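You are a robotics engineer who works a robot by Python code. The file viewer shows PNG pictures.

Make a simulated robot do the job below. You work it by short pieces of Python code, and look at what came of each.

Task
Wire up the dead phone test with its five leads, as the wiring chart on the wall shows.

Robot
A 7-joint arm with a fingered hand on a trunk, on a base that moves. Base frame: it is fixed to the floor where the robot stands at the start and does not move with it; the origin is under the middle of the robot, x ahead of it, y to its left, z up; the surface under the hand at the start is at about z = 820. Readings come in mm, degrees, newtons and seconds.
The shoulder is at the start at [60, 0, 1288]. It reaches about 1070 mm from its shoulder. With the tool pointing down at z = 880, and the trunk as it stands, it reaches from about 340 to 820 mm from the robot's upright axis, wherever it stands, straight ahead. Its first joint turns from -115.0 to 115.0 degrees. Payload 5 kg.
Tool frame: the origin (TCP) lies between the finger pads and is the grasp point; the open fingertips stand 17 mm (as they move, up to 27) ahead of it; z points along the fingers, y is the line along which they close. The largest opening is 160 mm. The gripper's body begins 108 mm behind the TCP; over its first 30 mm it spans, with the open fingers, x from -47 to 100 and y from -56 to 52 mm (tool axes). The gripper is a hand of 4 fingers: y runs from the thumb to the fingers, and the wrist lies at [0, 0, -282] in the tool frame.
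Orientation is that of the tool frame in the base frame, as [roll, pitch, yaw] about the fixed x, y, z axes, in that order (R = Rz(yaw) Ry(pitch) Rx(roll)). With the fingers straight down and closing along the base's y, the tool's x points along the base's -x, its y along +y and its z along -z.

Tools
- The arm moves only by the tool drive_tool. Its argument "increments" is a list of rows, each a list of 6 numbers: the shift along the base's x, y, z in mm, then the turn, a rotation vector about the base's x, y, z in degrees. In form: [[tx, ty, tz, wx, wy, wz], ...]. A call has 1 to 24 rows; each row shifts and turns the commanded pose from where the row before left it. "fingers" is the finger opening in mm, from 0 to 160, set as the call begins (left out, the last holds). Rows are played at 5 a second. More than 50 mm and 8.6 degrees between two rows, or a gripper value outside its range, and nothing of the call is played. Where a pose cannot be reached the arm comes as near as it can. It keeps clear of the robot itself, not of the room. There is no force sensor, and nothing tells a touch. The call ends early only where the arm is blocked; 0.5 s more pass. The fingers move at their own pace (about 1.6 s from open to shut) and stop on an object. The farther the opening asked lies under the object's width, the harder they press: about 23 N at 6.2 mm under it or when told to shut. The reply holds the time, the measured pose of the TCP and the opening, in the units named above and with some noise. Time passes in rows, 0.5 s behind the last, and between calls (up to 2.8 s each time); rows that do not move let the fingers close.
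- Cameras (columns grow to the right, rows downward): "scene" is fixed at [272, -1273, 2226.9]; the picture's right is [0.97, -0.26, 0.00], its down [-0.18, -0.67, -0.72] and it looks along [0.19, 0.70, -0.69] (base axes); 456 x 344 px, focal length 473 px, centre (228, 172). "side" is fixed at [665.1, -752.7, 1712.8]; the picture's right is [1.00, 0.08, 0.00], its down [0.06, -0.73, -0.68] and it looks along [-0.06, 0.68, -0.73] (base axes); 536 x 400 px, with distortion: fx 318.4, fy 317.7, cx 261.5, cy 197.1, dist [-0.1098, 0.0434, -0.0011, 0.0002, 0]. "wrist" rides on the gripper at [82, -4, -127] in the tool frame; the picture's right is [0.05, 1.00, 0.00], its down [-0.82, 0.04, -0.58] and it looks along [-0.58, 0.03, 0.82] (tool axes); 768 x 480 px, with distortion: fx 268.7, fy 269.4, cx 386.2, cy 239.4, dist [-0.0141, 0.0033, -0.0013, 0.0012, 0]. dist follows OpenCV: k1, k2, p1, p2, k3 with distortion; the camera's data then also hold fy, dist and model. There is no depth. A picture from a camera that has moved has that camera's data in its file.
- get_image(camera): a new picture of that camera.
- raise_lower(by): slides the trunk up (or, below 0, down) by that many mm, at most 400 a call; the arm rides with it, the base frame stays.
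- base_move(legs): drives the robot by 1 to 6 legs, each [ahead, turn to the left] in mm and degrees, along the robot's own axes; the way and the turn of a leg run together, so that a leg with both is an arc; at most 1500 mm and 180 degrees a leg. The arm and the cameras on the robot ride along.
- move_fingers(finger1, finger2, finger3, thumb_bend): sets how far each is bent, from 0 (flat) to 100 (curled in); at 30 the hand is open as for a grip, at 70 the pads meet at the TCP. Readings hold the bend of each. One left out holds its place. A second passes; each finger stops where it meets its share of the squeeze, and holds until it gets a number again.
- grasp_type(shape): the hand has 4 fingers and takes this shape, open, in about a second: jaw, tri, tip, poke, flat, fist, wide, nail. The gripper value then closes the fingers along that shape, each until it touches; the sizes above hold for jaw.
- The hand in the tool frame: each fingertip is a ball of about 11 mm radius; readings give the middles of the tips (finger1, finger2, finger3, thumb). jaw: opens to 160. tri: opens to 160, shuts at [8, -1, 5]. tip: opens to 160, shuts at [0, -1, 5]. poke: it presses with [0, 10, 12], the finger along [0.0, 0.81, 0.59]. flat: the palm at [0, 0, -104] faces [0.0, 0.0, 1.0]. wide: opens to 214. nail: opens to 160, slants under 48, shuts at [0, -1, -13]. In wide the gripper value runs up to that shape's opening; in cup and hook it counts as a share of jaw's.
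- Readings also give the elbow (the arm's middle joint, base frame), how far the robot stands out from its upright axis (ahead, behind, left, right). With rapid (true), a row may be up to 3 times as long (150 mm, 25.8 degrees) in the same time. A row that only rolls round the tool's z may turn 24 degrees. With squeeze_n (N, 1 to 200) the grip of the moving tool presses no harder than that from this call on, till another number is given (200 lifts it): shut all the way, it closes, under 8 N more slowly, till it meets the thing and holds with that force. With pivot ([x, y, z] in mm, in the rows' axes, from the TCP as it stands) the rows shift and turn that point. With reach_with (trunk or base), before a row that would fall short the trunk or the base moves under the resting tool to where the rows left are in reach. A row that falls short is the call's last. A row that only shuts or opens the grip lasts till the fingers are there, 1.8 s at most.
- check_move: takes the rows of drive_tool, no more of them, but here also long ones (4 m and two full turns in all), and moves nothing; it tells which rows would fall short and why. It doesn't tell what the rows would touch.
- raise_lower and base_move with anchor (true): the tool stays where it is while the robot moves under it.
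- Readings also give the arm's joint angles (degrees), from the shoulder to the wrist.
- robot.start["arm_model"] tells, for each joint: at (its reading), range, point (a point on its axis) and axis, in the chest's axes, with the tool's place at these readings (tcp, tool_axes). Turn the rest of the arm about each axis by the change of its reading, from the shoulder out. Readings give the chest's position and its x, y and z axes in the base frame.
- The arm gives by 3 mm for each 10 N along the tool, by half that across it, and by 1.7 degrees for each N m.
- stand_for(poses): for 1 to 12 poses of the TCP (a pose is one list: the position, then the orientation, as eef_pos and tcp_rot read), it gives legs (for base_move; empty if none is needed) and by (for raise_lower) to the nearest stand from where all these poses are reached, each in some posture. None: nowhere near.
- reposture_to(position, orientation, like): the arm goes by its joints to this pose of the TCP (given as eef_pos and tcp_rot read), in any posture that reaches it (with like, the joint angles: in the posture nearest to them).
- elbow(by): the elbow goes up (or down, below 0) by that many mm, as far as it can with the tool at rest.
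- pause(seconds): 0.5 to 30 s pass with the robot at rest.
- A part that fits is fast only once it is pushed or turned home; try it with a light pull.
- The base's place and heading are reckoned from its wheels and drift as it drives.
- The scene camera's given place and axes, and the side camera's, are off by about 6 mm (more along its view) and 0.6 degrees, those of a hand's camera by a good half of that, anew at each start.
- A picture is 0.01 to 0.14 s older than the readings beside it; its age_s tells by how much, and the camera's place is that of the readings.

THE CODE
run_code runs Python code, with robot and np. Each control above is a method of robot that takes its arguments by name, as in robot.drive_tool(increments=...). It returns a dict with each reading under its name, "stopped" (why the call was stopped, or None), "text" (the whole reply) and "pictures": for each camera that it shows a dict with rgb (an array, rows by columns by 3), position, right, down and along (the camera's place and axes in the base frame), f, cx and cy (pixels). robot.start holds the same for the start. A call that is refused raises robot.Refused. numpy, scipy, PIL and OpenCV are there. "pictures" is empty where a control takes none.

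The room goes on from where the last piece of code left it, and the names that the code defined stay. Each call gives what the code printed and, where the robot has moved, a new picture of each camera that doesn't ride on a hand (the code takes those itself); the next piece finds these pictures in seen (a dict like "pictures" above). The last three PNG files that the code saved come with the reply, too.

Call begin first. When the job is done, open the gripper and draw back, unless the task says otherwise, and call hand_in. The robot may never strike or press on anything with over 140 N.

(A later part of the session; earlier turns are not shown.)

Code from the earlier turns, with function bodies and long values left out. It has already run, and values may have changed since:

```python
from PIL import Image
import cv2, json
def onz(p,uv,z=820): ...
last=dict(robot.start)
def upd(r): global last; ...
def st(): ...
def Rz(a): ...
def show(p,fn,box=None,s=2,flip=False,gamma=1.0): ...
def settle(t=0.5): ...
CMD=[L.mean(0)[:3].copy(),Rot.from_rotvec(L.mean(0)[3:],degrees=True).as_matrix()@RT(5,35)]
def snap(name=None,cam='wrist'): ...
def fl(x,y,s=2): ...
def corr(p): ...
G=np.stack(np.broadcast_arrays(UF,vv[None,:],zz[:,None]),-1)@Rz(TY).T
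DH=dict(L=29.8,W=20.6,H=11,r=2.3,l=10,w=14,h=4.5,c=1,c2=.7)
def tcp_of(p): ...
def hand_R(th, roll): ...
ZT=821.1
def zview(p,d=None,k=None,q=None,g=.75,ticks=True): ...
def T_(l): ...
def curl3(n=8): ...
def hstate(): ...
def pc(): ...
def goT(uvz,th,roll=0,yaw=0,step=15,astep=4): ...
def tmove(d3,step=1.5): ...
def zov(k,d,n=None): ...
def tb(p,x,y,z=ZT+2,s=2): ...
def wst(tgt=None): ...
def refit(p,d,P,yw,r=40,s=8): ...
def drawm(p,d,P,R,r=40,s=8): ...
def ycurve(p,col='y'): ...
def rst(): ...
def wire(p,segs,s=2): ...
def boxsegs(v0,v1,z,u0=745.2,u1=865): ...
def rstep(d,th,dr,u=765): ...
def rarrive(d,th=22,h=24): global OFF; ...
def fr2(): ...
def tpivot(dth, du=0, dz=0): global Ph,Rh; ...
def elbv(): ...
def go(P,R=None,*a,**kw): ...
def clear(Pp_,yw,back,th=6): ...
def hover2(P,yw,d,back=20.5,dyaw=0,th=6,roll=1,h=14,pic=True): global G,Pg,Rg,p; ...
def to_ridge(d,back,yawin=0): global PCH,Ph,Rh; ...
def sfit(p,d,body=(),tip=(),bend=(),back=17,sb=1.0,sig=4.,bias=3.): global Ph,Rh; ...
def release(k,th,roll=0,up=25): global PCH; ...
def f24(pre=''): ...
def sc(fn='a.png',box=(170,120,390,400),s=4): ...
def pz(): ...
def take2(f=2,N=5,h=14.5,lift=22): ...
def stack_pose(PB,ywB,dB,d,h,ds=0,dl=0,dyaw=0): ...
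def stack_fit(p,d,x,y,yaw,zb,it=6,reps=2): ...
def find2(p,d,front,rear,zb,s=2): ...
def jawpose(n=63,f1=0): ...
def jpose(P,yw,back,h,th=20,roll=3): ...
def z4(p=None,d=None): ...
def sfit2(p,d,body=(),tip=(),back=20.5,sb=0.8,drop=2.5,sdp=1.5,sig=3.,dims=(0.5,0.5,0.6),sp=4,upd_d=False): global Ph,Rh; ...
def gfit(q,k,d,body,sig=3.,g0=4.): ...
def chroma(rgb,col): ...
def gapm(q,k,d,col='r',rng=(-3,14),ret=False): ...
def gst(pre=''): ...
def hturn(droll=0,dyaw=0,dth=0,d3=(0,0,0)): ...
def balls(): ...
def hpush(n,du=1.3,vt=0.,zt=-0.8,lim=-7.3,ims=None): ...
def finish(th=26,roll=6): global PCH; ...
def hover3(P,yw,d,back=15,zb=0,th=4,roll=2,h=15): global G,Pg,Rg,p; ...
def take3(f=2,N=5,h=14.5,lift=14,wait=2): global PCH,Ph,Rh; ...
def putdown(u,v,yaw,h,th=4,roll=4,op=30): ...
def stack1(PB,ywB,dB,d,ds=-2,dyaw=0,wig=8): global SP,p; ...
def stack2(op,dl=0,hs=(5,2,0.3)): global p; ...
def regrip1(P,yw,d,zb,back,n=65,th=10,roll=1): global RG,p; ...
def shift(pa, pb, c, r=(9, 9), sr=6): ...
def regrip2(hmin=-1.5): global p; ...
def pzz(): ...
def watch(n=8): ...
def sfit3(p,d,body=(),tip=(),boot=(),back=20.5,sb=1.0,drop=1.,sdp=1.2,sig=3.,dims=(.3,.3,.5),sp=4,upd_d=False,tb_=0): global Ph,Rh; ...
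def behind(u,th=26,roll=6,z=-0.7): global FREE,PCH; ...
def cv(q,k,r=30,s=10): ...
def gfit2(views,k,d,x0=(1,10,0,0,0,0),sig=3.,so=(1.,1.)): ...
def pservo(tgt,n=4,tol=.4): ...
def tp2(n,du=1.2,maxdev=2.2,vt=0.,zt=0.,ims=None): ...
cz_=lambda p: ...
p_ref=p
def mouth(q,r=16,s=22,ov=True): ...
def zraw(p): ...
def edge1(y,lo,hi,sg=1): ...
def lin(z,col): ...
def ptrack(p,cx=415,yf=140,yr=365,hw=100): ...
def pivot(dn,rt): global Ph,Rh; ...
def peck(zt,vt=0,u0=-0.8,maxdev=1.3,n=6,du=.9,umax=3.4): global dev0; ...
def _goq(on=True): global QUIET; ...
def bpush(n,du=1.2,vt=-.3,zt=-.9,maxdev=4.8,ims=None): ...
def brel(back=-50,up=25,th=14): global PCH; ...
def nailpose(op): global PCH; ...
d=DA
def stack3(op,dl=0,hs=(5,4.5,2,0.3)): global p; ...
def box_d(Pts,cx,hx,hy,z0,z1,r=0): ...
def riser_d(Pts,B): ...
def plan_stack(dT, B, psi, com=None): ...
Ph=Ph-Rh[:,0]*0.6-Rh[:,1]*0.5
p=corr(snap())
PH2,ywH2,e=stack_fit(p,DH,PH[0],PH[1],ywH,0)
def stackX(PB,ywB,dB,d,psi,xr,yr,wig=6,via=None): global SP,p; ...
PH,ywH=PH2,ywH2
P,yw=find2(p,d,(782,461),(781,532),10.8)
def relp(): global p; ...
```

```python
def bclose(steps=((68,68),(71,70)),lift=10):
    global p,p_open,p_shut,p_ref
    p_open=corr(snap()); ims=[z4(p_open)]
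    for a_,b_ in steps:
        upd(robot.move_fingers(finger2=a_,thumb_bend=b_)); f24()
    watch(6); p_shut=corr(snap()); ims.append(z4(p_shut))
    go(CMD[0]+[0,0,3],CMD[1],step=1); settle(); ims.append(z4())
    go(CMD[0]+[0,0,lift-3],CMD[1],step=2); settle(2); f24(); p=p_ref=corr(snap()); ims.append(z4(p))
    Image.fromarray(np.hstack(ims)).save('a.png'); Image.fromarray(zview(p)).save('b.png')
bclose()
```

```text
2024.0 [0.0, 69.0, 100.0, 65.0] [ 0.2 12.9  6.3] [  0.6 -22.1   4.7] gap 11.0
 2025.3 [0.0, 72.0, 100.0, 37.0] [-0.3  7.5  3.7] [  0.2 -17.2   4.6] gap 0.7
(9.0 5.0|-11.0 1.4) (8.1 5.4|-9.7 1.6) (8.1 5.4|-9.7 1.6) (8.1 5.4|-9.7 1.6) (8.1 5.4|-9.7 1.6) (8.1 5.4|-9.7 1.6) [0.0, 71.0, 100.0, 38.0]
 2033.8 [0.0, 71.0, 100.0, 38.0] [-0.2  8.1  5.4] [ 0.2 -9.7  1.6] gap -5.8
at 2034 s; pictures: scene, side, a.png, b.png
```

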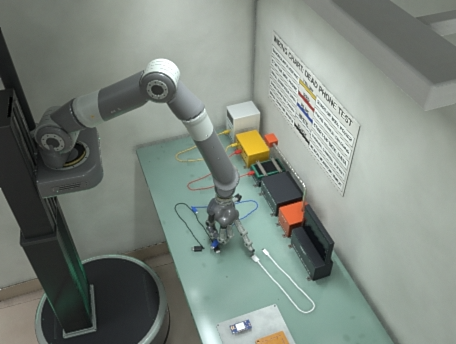

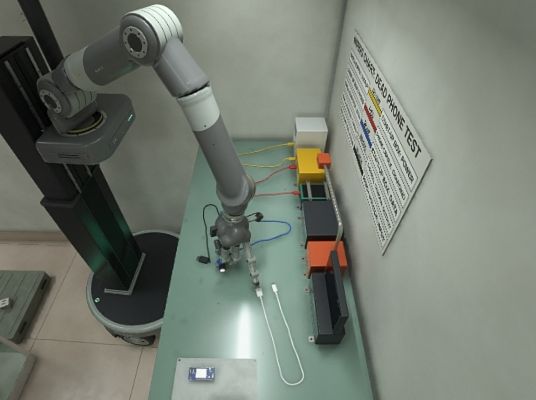

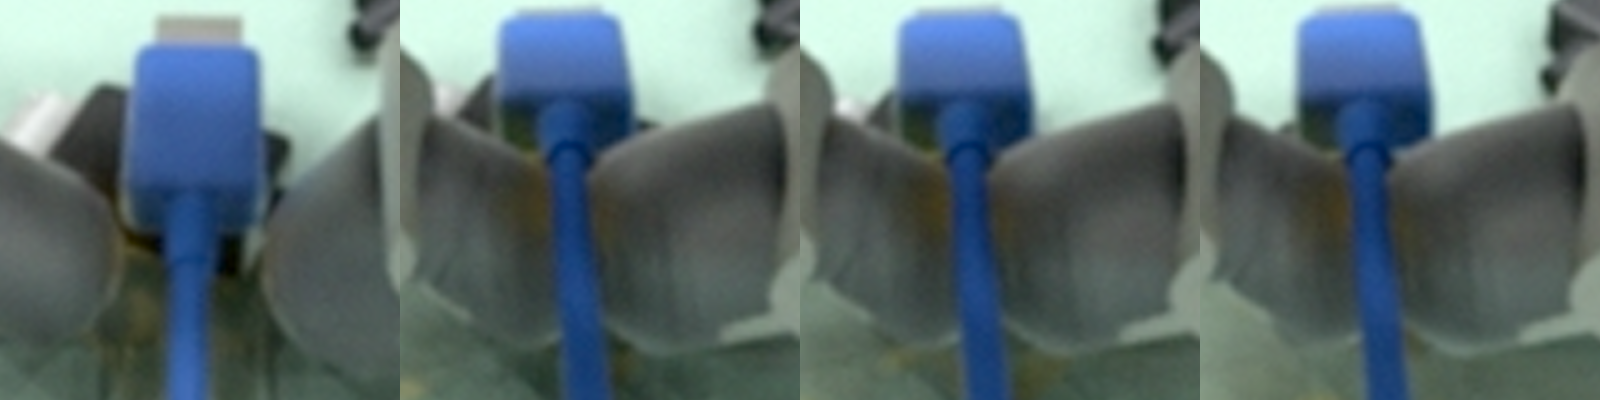

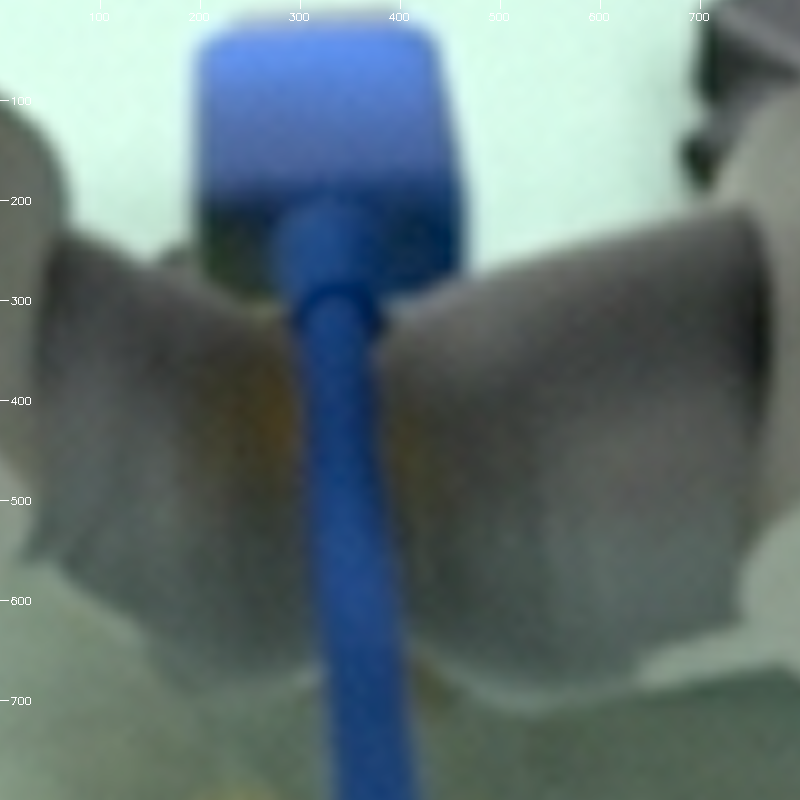

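```python
go(CMD[0]+[0,0,-8.5],CMD[1],step=2); settle(); ims=[z4()]
upd(robot.move_fingers(finger2=66,thumb_bend=30)); f24(); ims.append(z4())
upd(robot.move_fingers(finger2=64,thumb_bend=58)); f24(); ims.append(z4())
upd(robot.move_fingers(finger2=64,thumb_bend=62)); f24(); p=corr(snap()); ims.append(z4(p))
Image.fromarray(np.hstack(ims)).save('a.png'); show(p,'w.png',None,2,True)
```

```text
2037.0 [0.0, 66.0, 100.0, 53.0] [-0.9 17.6  5.6] [ -0.1 -72.7   7.6] gap 66.3
 2038.3 [0.0, 64.0, 100.0, 56.0] [ 0.3 21.7  5.9] [ -0.2 -42.3   5.1] gap 40.0
 2039.2 [0.0, 64.0, 100.0, 62.0] [ 0.3 21.7  5.9] [  0.2 -29.3   4.4] gap 27.0
at 2039 s; pictures: scene, side, a.png, w.png
```

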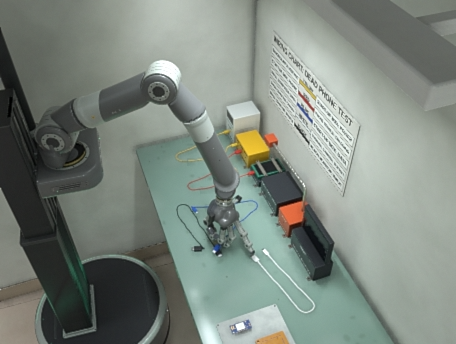

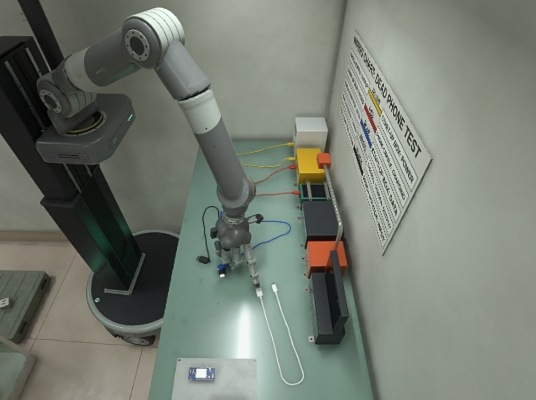

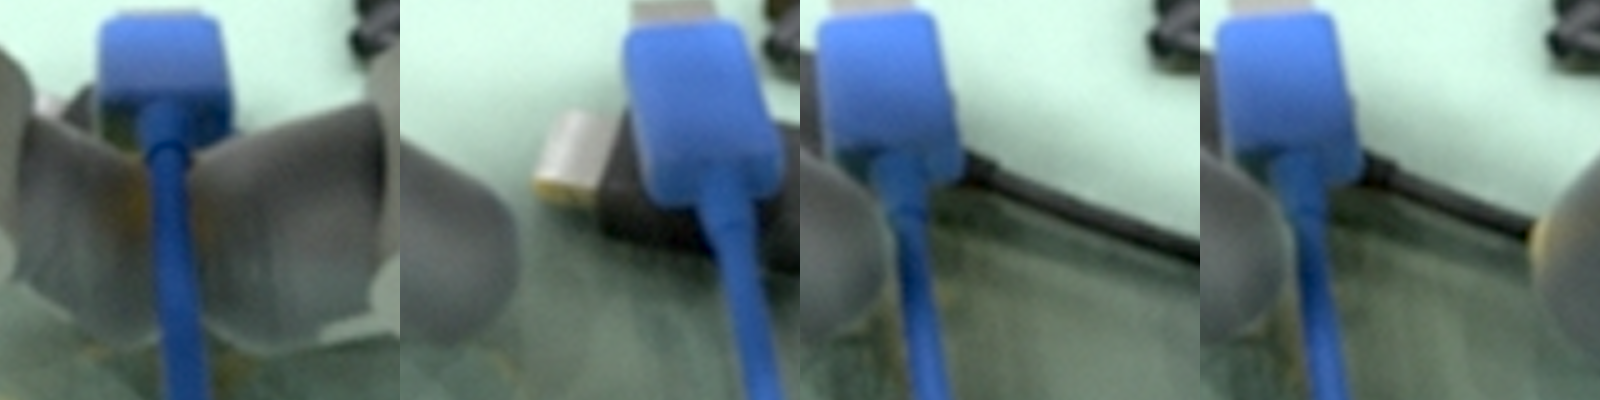

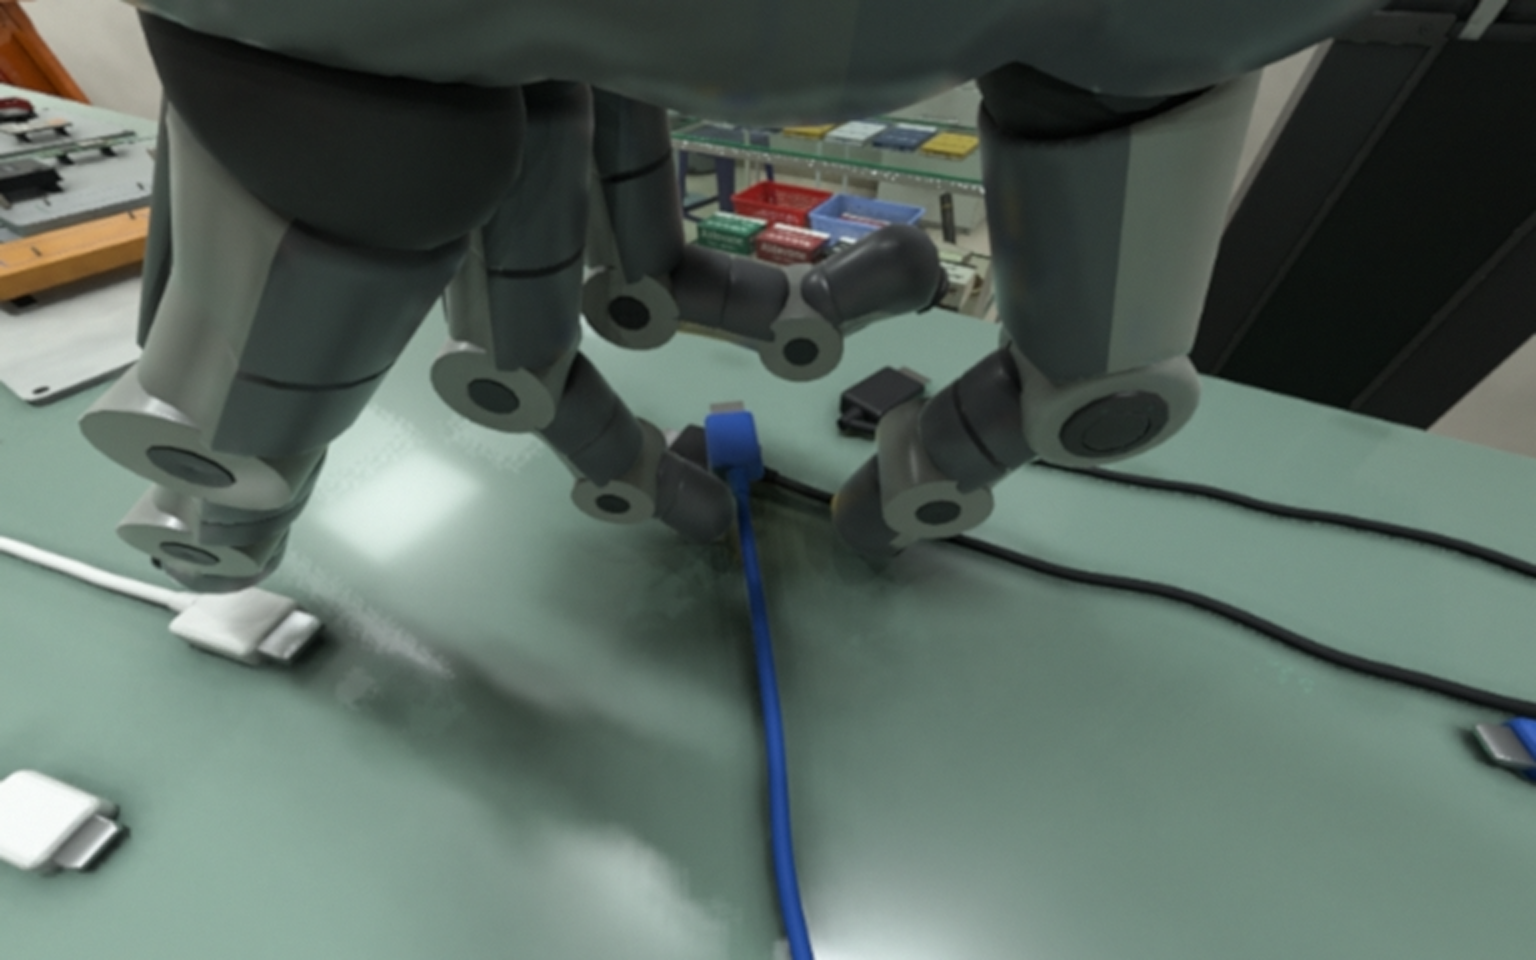

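```python
go(CMD[0]+[0,0,30],CMD[1],step=5); settle(); f24()
fw=Rz(RG['yw']); go(CMD[0]+fw@np.array([45,12,5]),CMD[1],step=10); settle()
p=corr(snap()); show(p,'w.png',None,2,True); show(p,'a.png',(330,130,440,230),7,True)
```

```text
2041.4 [0.0, 64.0, 100.0, 62.0] [ 0.3 21.7  5.9] [  0.2 -29.3   4.4] gap 27.0
at 2043 s; pictures: scene, side, w.png, a.png
```

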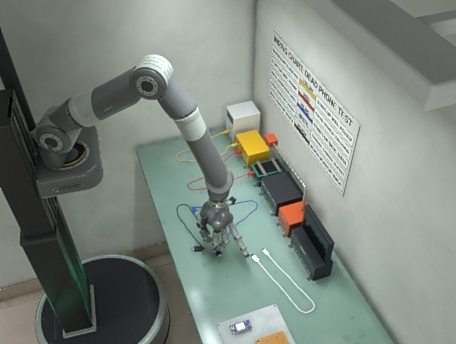

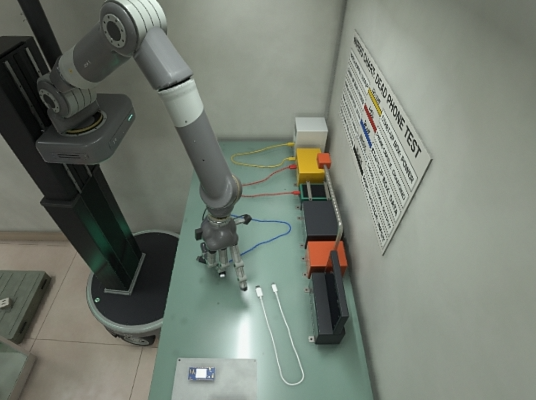

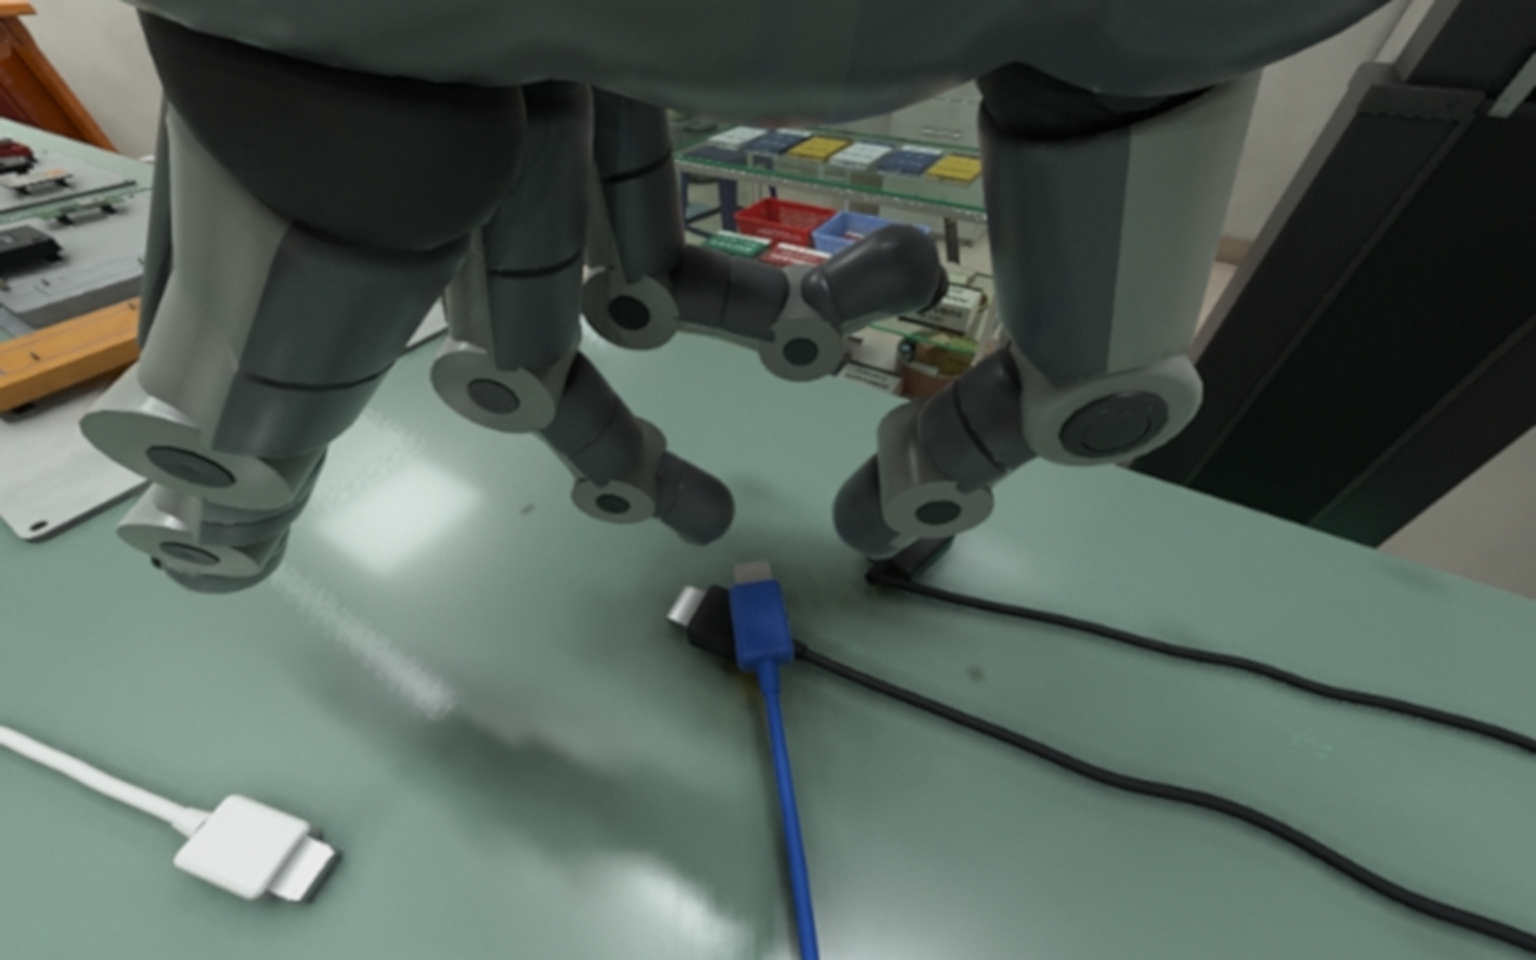

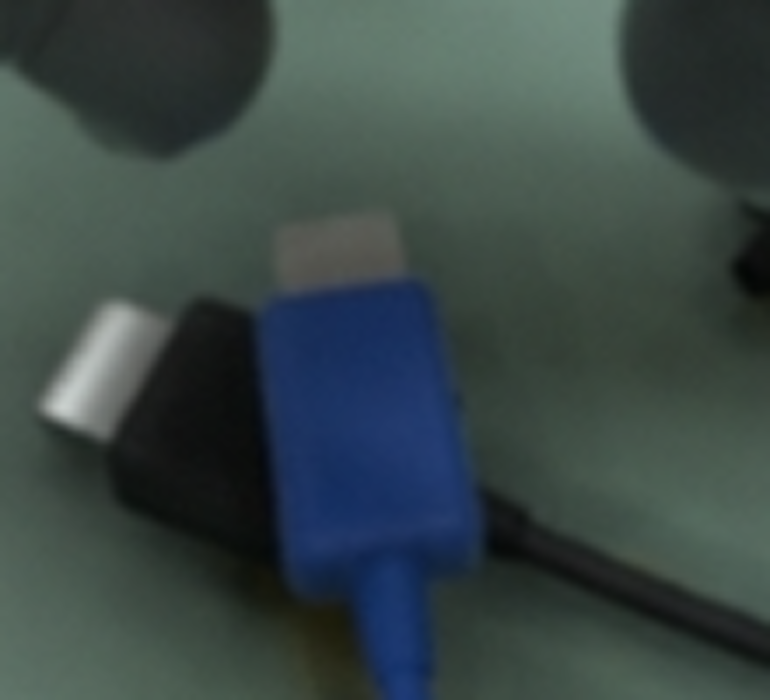

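```python
P,yw=find2(p,d,(754,583),(765,652),10.8)
a_=onz(p,fl(702,607),ZT+11); b_=onz(p,fl(802,652),ZT+5.5); c_=onz(p,fl(900,695),ZT+3); print(a_,b_,c_)
ywH=np.degrees(np.arctan2(*(a_-b_)[1::-1])); PH=np.array([a_[0],a_[1],ZT+5.3]); print(ywH,yw-ywH,np.linalg.norm((a_-b_)[:2]))
def clr(P,yw,dT,PB,ywB,B,x=9.5,h=15):
    r=Rz(ywB).T@(P-Rz(yw)[:,0]*dT['L']-PB); r[2]=h; psi=yw-ywH; a=Rz(psi)[:,0]; l=Rz(psi)[:,1]; print('rear',r.round(1),'psi',round(psi))
    for s,R_ in ((1,11),(-1,13)):
        pts=np.array([r-a*x+l*s*(R_+g)+[0,0,up] for g,up in ((0,0),(4,0),(8,0),(18,8),(28,17))]); print(s,(riser_d(pts,B)-R_).round(1))
clr(P,yw,d,PH,ywH,DH)
Image.fromarray(np.hstack([drawm(p,d,P,Rz(yw),r=40,s=6),drawm(p,DH,PH,Rz(ywH),r=40,s=6)])).save('b.png')
```

```text
click [ 490.5 -258.4  840.5] -136.1 len 24.6
plug [ 490.25 -258.68  836.  ] yaw -136.1 e 4.6
[ 504.89 -269.42  832.1 ] [ 496.63 -234.66  826.6 ] [ 489.98 -202.65  824.1 ]
-76.62816388271415 -59.46311052937574 35.72942948187472
rear [-28.   12.2  15. ] psi -59
1 [ 5.5  7.5  9.4 17.1 26.2]
-1 [ 1.7  0.1 -1.4  3.1 11.5]
at 2043 s; pictures: b.png
```

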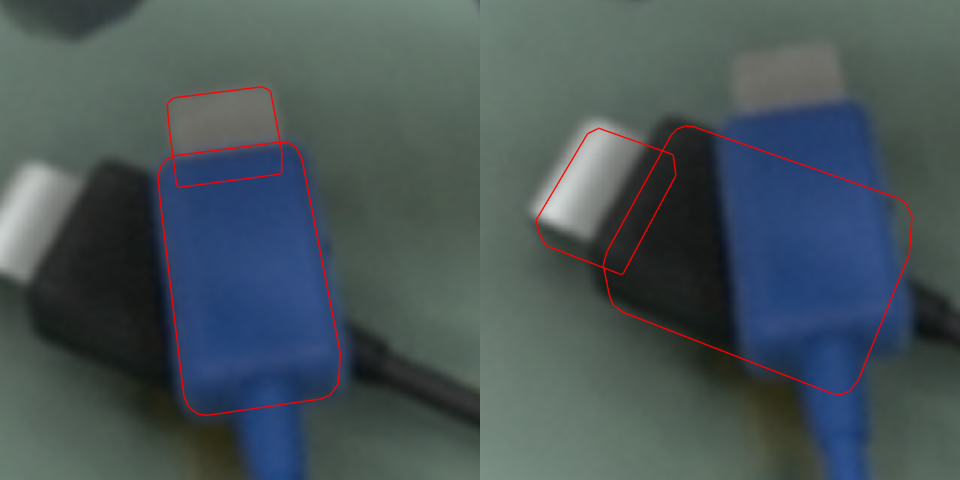

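```python
def rg1(P,yw,zb,back,n=67,th=10,roll=-1.5):
    global p,RG
    upd(robot.move_fingers(finger2=n,thumb_bend=n)); upd(robot.move_fingers(finger2=n,thumb_bend=n)); f24()
    Pg,Rg=jpose(P,yw,back,16,th,roll); go(Pg+[0,0,10],Rg,step=10); go(Pg,Rg,step=4); settle(); p=corr(snap())
    P2,yw2,e=stack_fit(p,d,P[0],P[1],yw,zb); off=tcp_of(p)[0]-CMD[0]; print(P2-P,yw2-yw,e,'off',off)
    RG=dict(P=P2,yw=yw2,back=back,th=th,roll=roll,off=off,zb=zb)
def rg2(hz):
    # come down to pinch height hz over the bench (by joint readings)
    global p
    P,yw,off=RG['P'],RG['yw'],RG['off']; Pg,Rg=jpose(P,yw,RG['back'],9,RG['th'],RG['roll'])
    go(Pg-off,Rg,step=4); settle(); r=relp()
    go(CMD[0]-Rz(yw)@np.array([np.clip(r[0]+RG['back'],-2.5,2.5),np.clip(r[1],-2.5,2.5),3]),Rg,step=2); settle()
    for i in range(8):
        z=np.mean([(settle(),pzz())[1] for j in range(2)])
        if z<hz+.4: break
        go(CMD[0]-[0,0,min(max((z-hz)*.6,.6),2.5)],Rg,step=1); settle()
    print('z',round(z,1)); relp(); f24(); Image.fromarray(zview(p)).save('a.png')
rg1(P,yw,10.8,37.2); rg2(15.0)
```

```text
2045.0 [0.0, 67.0, 100.0, 67.0] [ 0.6 16.6  5.8] [ -0.8 -19.1   4.3] gap 11.8
[-0.01  0.56  0.  ] -0.43542523831240487 3.891185896139103 off [ 2.04 -2.48  1.57]
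pinch rel shoulder [-36.8  -0.1   9.5]
z 15.2
pinch rel shoulder [-37.5  -0.8   0.1]
 2058.1 [0.0, 67.0, 100.0, 67.0] [ 0.6 16.6  5.8] [ -0.8 -19.1   4.3] gap 11.8
at 2058 s; pictures: scene, side, a.png
```

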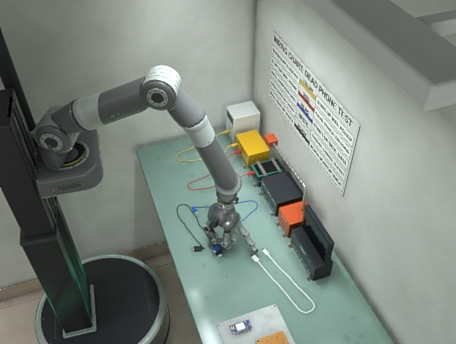

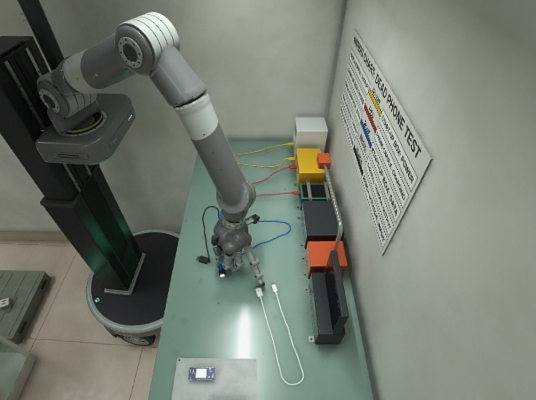

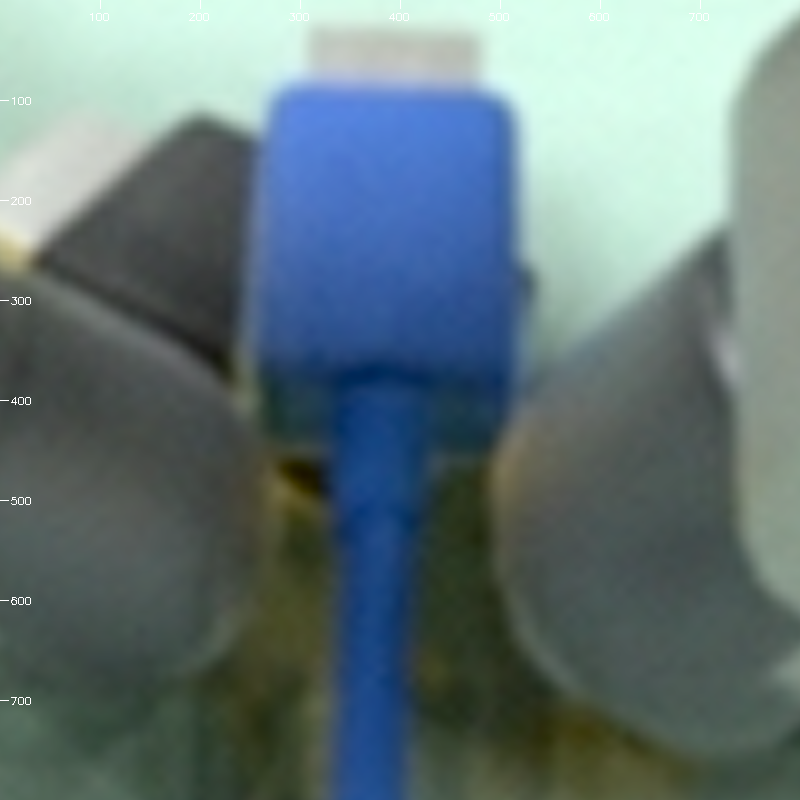

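```python
go(CMD[0]+[0,0,.5],CMD[1],step=1); settle(); p_open=corr(snap()); ims=[z4(p_open)]
upd(robot.move_fingers(finger2=69,thumb_bend=69)); f24(); watch(3); ims.append(z4())
if last['bend'][3]>=68:
    upd(robot.move_fingers(finger2=71,thumb_bend=70)); f24(); watch(5); p_shut=corr(snap()); ims.append(z4(p_shut))
Image.fromarray(np.hstack(ims)).save('a.png')
```

```text
2059.9 [0.0, 69.0, 100.0, 69.0] [-0.7 13.4  5.6] [ -0.3 -14.9   4.6] gap 4.3
(13.4 5.6|-14.9 4.6) (13.4 5.6|-14.9 4.6) (13.4 5.6|-14.9 4.6) [0.0, 69.0, 100.0, 69.0]
 2062.5 [0.0, 70.0, 100.0, 70.0] [ 0.8 11.4  6.1] [  0.4 -12.5   4.6] gap -0.0
(10.5 4.9|-14.0 4.9) (8.2 3.4|-16.2 5.1) (8.5 2.6|-16.2 5.1) (8.5 2.6|-16.2 5.1) (8.5 2.6|-16.2 5.1) [0.0, 72.0, 100.0, 36.0]
at 2065 s; pictures: scene, side, a.png
```

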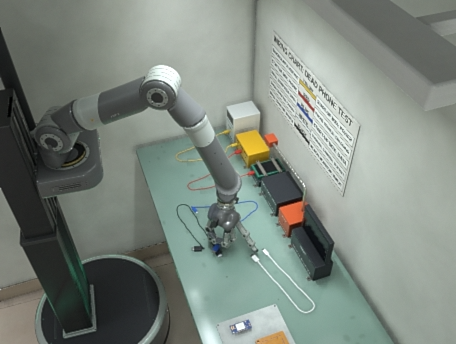

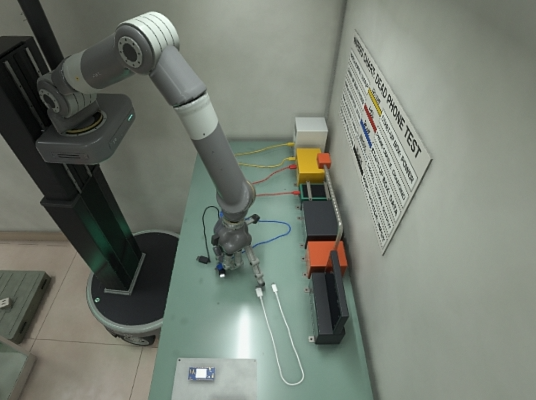

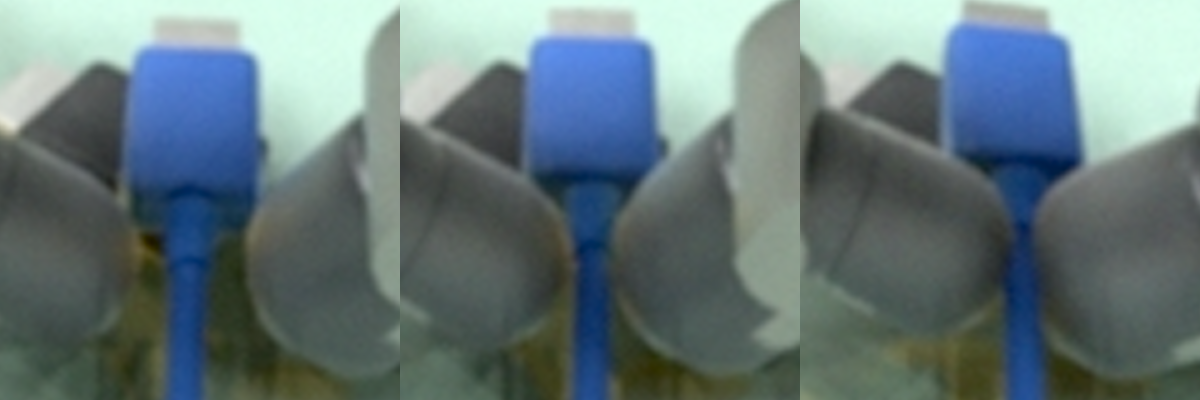

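```python
upd(robot.move_fingers(finger2=68,thumb_bend=68)); f24(); watch(2); ims=[z4()]
upd(robot.move_fingers(finger2=68,thumb_bend=68)); f24()
p=corr(snap()); ims.append(z4(p)); Image.fromarray(np.hstack(ims)).save('a.png')
P2,yw2,e=stack_fit(p,d,*(RG['P']+Rz(RG['yw'])[:,0]*3)[:2],RG['yw'],10.8); Pt,Rt=tcp_of(p); print((Rz(yw2).T@(Pt+Rt@pc()-P2)).round(1),yw2-RG['yw'],e)
Image.fromarray(drawm(p,d,P2,Rz(yw2),r=40,s=6)).save('b.png')
```

```text
2065.9 [0.0, 68.0, 100.0, 65.0] [-0.5 15.7  6. ] [  0.5 -25.5   6. ] gap 17.2
(15.0 6.0|-26.8 6.6) (15.0 6.0|-26.8 6.6) [0.0, 68.0, 100.0, 65.0]
 2067.8 [0.0, 68.0, 100.0, 67.0] [ 0.3 15.   6. ] [  0.8 -17.9   3.9] gap 9.0
[-40.7   0.5   0.8] -3.5156493603672914 5.43253665460416
at 2068 s; pictures: scene, side, a.png, b.png
```

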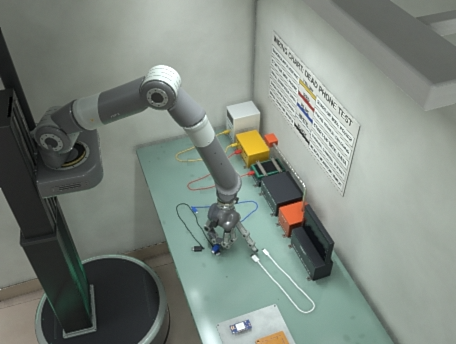

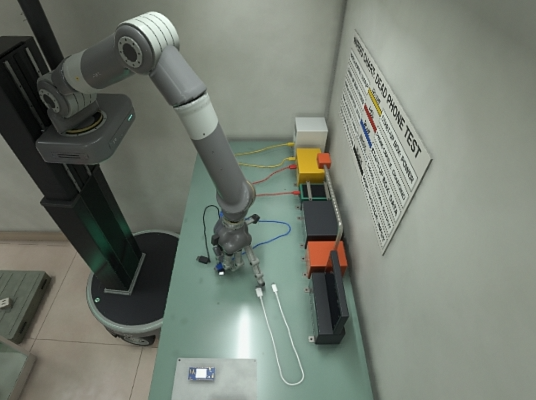

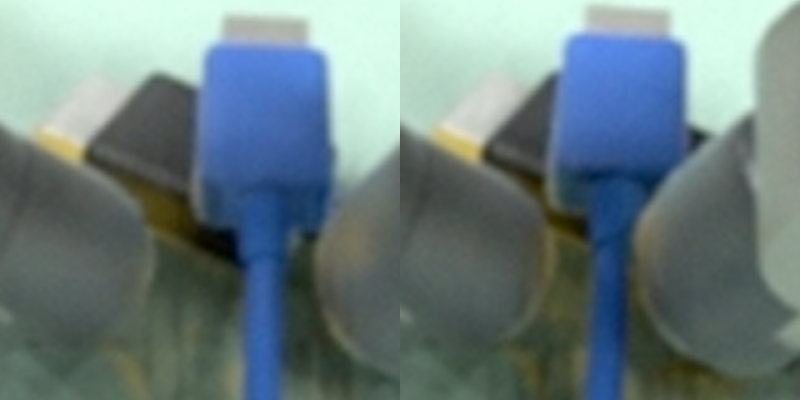

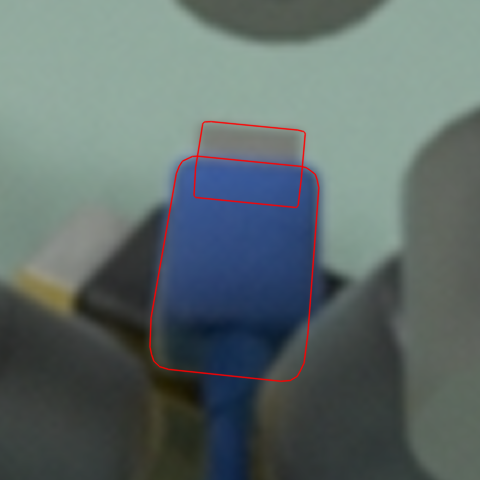

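```python
RG['P'],RG['yw']=P2,yw2
def hmove(d3=(0,0,0),dyaw=0):
    c=pc(); P_,R_=CMD; W=P_+R_@c; Rn=Rz(dyaw)@R_
    go(W+Rz(RG['yw'])@np.array(d3,float)-Rn@c,Rn,step=1,astep=1.5); settle()
hmove((1.6,-0.8,0.2),-2.5); relp(); ims=[z4(p)]
upd(robot.move_fingers(finger2=69,thumb_bend=69)); f24(); watch(2); p_open=corr(snap()); ims.append(z4(p_open))
upd(robot.move_fingers(finger2=70,thumb_bend=70)); f24(); watch(8); p_shut=corr(snap()); ims.append(z4(p_shut))
Image.fromarray(np.hstack(ims)).save('a.png')
```

```text
pinch rel shoulder [-40.7  -0.6   0.7]
 2070.0 [0.0, 69.0, 100.0, 69.0] [-0.2 13.6  6.3] [ -0.9 -14.7   4.3] gap 4.4
(13.6 6.3|-14.7 4.3) (13.6 6.3|-14.7 4.3) [0.0, 69.0, 100.0, 69.0]
 2072.3 [0.0, 69.0, 100.0, 70.0] [-0.8 11.8  7.1] [  0.  -11.7   4.8] gap -0.4
(11.8 7.1|-13.4 3.9) (11.8 7.1|-13.4 3.9) (11.8 7.1|-13.4 3.9) (11.8 7.1|-13.4 3.9) (11.8 7.1|-13.4 3.9) (11.8 7.1|-13.4 3.9) (11.8 7.1|-13.4 3.9) (11.8 7.1|-13.4 3.9) [0.0, 69.0, 100.0, 70.0]
at 2076 s; pictures: scene, side, a.png
```

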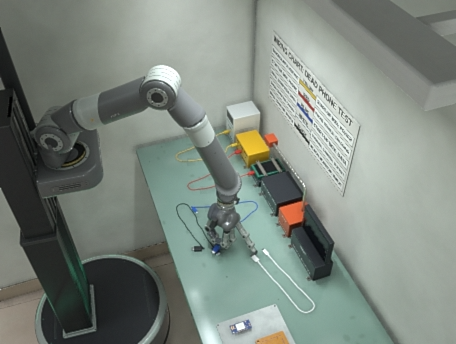

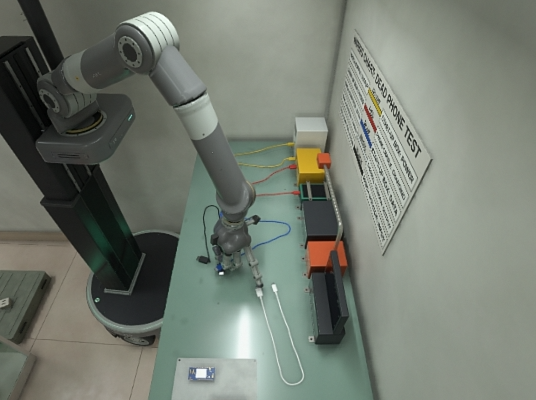

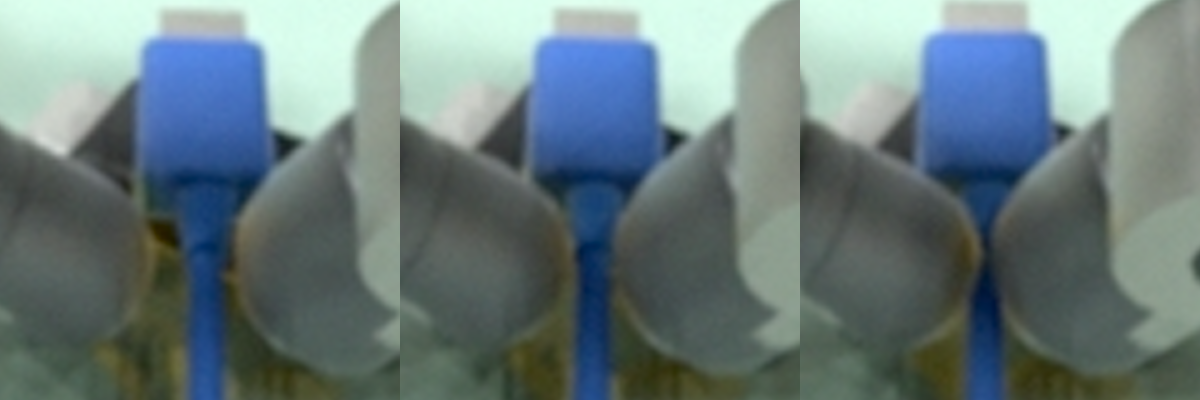

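```python
ZC=[378,250]
ims=[z4(p_open),z4(p_shut)]
go(CMD[0]+[0,0,3],CMD[1],step=1); settle(); ims.append(z4())
go(CMD[0]+[0,0,7],CMD[1],step=2); settle(3); f24(); p=p_ref=corr(snap()); ims.append(z4(p))
Image.fromarray(np.hstack(ims)).save('a.png'); Image.fromarray(zview(p)).save('b.png')
```

```text
2082.0 [0.0, 69.0, 100.0, 70.0] [-0.8 11.8  7.1] [ -0.3 -12.2   4. ] gap 0.2
at 2082 s; pictures: scene, side, a.png, b.png
```

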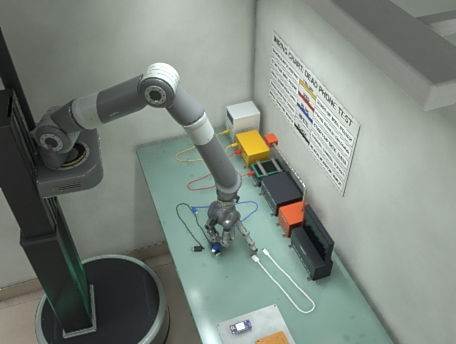

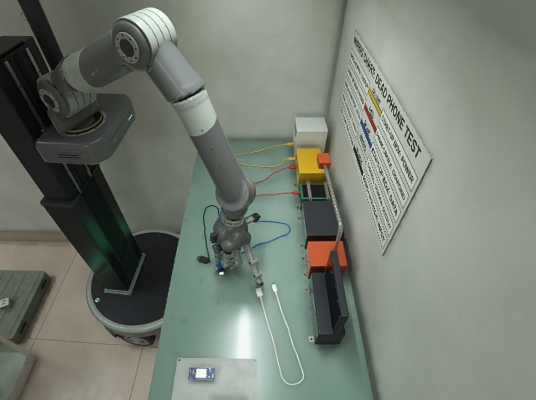

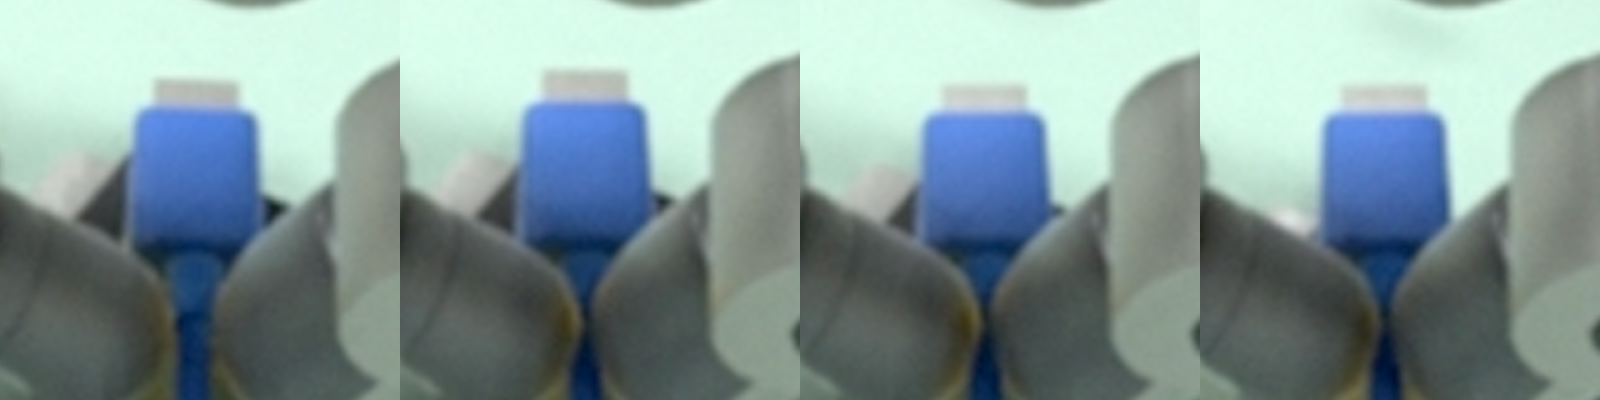

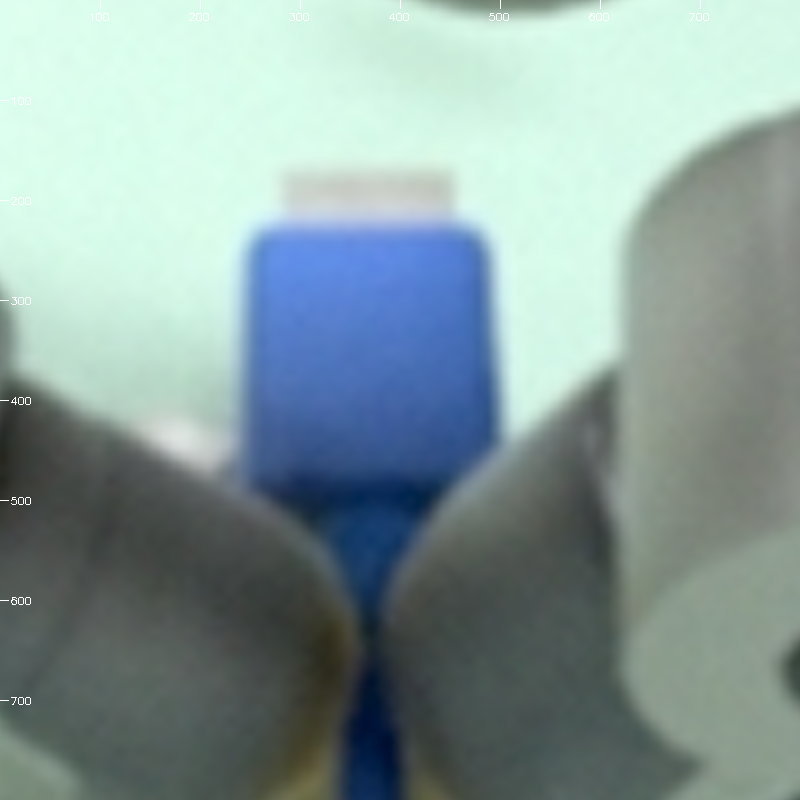

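```python
P2,yw2,e=stack_fit(p_open,d,*RG['P'][:2],RG['yw'],10.8); Pt,Rt=tcp_of(p_open); rel=Rz(yw2).T@(Pt+Rt@pc()-P2); print(rel.round(1),e)
Rh=Rt.T@Rz(yw2); Ph=Rt.T@(P2-Pt); PCH=pc(); hstate()
T_o=ptrack(p_open,cx=390,yf=220,yr=490,hw=122); T_r=ptrack(p_ref,cx=370,yf=225,yr=485,hw=122); print(T_o,ptrack(p_shut,cx=370,yf=205,yr=485,hw=122),T_r)
a_=zview(p_open,d)
pivot(1.5,0); sfit3(p,d,body=[(246,290),(243,400),(494,290),(500,400),(310,223),(370,223),(430,223)],tip=[(320,170),(420,170),(283,195),(456,195)],back=-rel[0]+.3,sb=1.0,drop=rel[2]+.3,sdp=.7,sp=1.5,dims=(.5,.3,.5))
Image.fromarray(np.hstack([a_,zview(p,d)])).save('b.png')
```

```text
[-38.3   1.    0.3] 3.5940615552879276
shoulder rel pinch [38.34 -1.02 -0.33] hand tilt,roll,yaw rel plug [ 9.81 -1.34 -1.2 ]
[390.8 247.2 212.9 476. ] [368.5 247.8 201.4 467.7] [367.5 245.3 222.3 475. ]
Traceback (most recent call last):
  File "code349", line 4, in <module>
    a_=zview(p_open,d)
  File "code42", line 13, in zview
    for pp,c in zip(parts(d)[:2],[(255,0,255),(0,255,255)]): pl(outline(pt,pp@Rh.T+Ph)[1],c)
                                                             ~~^^^^^^^^^^^^^^^^^^^^^^^^^^^^^
  File "code42", line 10, in <lambda>
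    pl=lambda uv,c:cv2.polylines(im,[(raw2z(uv)*16).astype(np.int32)],True,c,1,cv2.LINE_AA,4)
                                      ~~~~~^^^^
  File "code42", line 4, in raw2z
    def raw2z(uv): return (ZC+ZR-uv)*ZS
                           ~~^~~
TypeError: can only concatenate list (not "int") to list
at 2082 s; pictures: none, as the robot has not moved
```

```python
ZC=np.array([378,250])
a_=zview(p_open,d)
pivot(1.5,0); sfit3(p,d,body=[(246,290),(243,400),(494,290),(500,400),(310,223),(370,223),(430,223)],tip=[(320,170),(420,170),(283,195),(456,195)],back=-rel[0]+.3,sb=1.0,drop=rel[2]+.3,sdp=.7,sp=1.5,dims=(.5,.3,.5))
Image.fromarray(np.hstack([a_,zview(p,d)])).save('b.png')
```

```text
res [ 1. -0.  1. -0.  1.  1.  1. -1. -1.  0.  0.] sd [0.76 0.12 0.55 1.86 0.79 0.52] dims [16.38, 8.75, 27.83]
shoulder rel pinch [38.96 -0.36 -0.37] hand tilt,roll,yaw rel plug [11.75  0.87 -2.23]
at 2082 s; pictures: b.png
```

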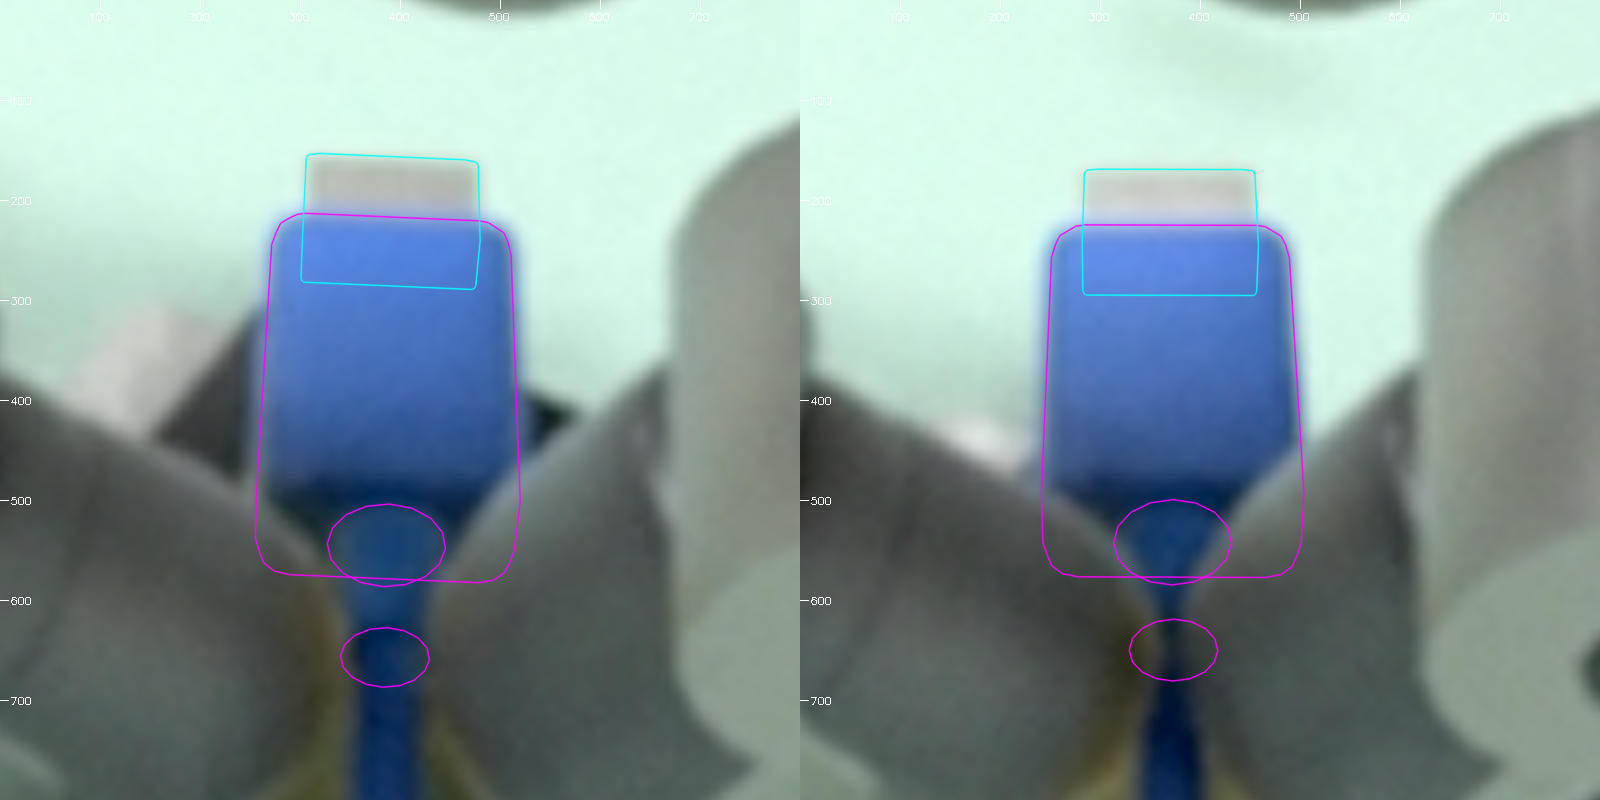

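```python
T0=ptrack(p_ref,cx=370,yf=225,yr=485,hw=122); TK=dict(cx=370,yf=225,yr=485,hw=122)
goT((492,-278,872),11,0,-142,step=6)
goT((540,-310,880),11,0,-90,step=8,astep=4); settle(); print(ptrack(snap(),**TK)-T0)
goT((610,-270,880),12,0,-30,step=8,astep=4); settle(); print(ptrack(snap(),**TK)-T0); f24(); sc('b.png',box=(190,150,330,300),s=5)
p=corr(snap()); show(p,'w.png',None,2,True); st()
```

```text
[5.1 0.  1.8 4.2]
[ 6.1 -1.9  3.2  1.4]
 2090.8 [0.0, 69.0, 100.0, 70.0] [-0.8 11.8  7.1] [ -0.3 -12.2   4. ] gap 0.2
t 2090.8 pos [632.7, -216.2, 887.4] rot [179.9, 12.2, 155.2] w 128.8 J [36.6, 55.2, 21.0, 99.0, -55.7, 25.8, -52.8] elb [339.9, -190.0, 1479.4] chest [0.1, 0.0, 1286.7]
at 2091 s; pictures: scene, side, b.png, w.png
```

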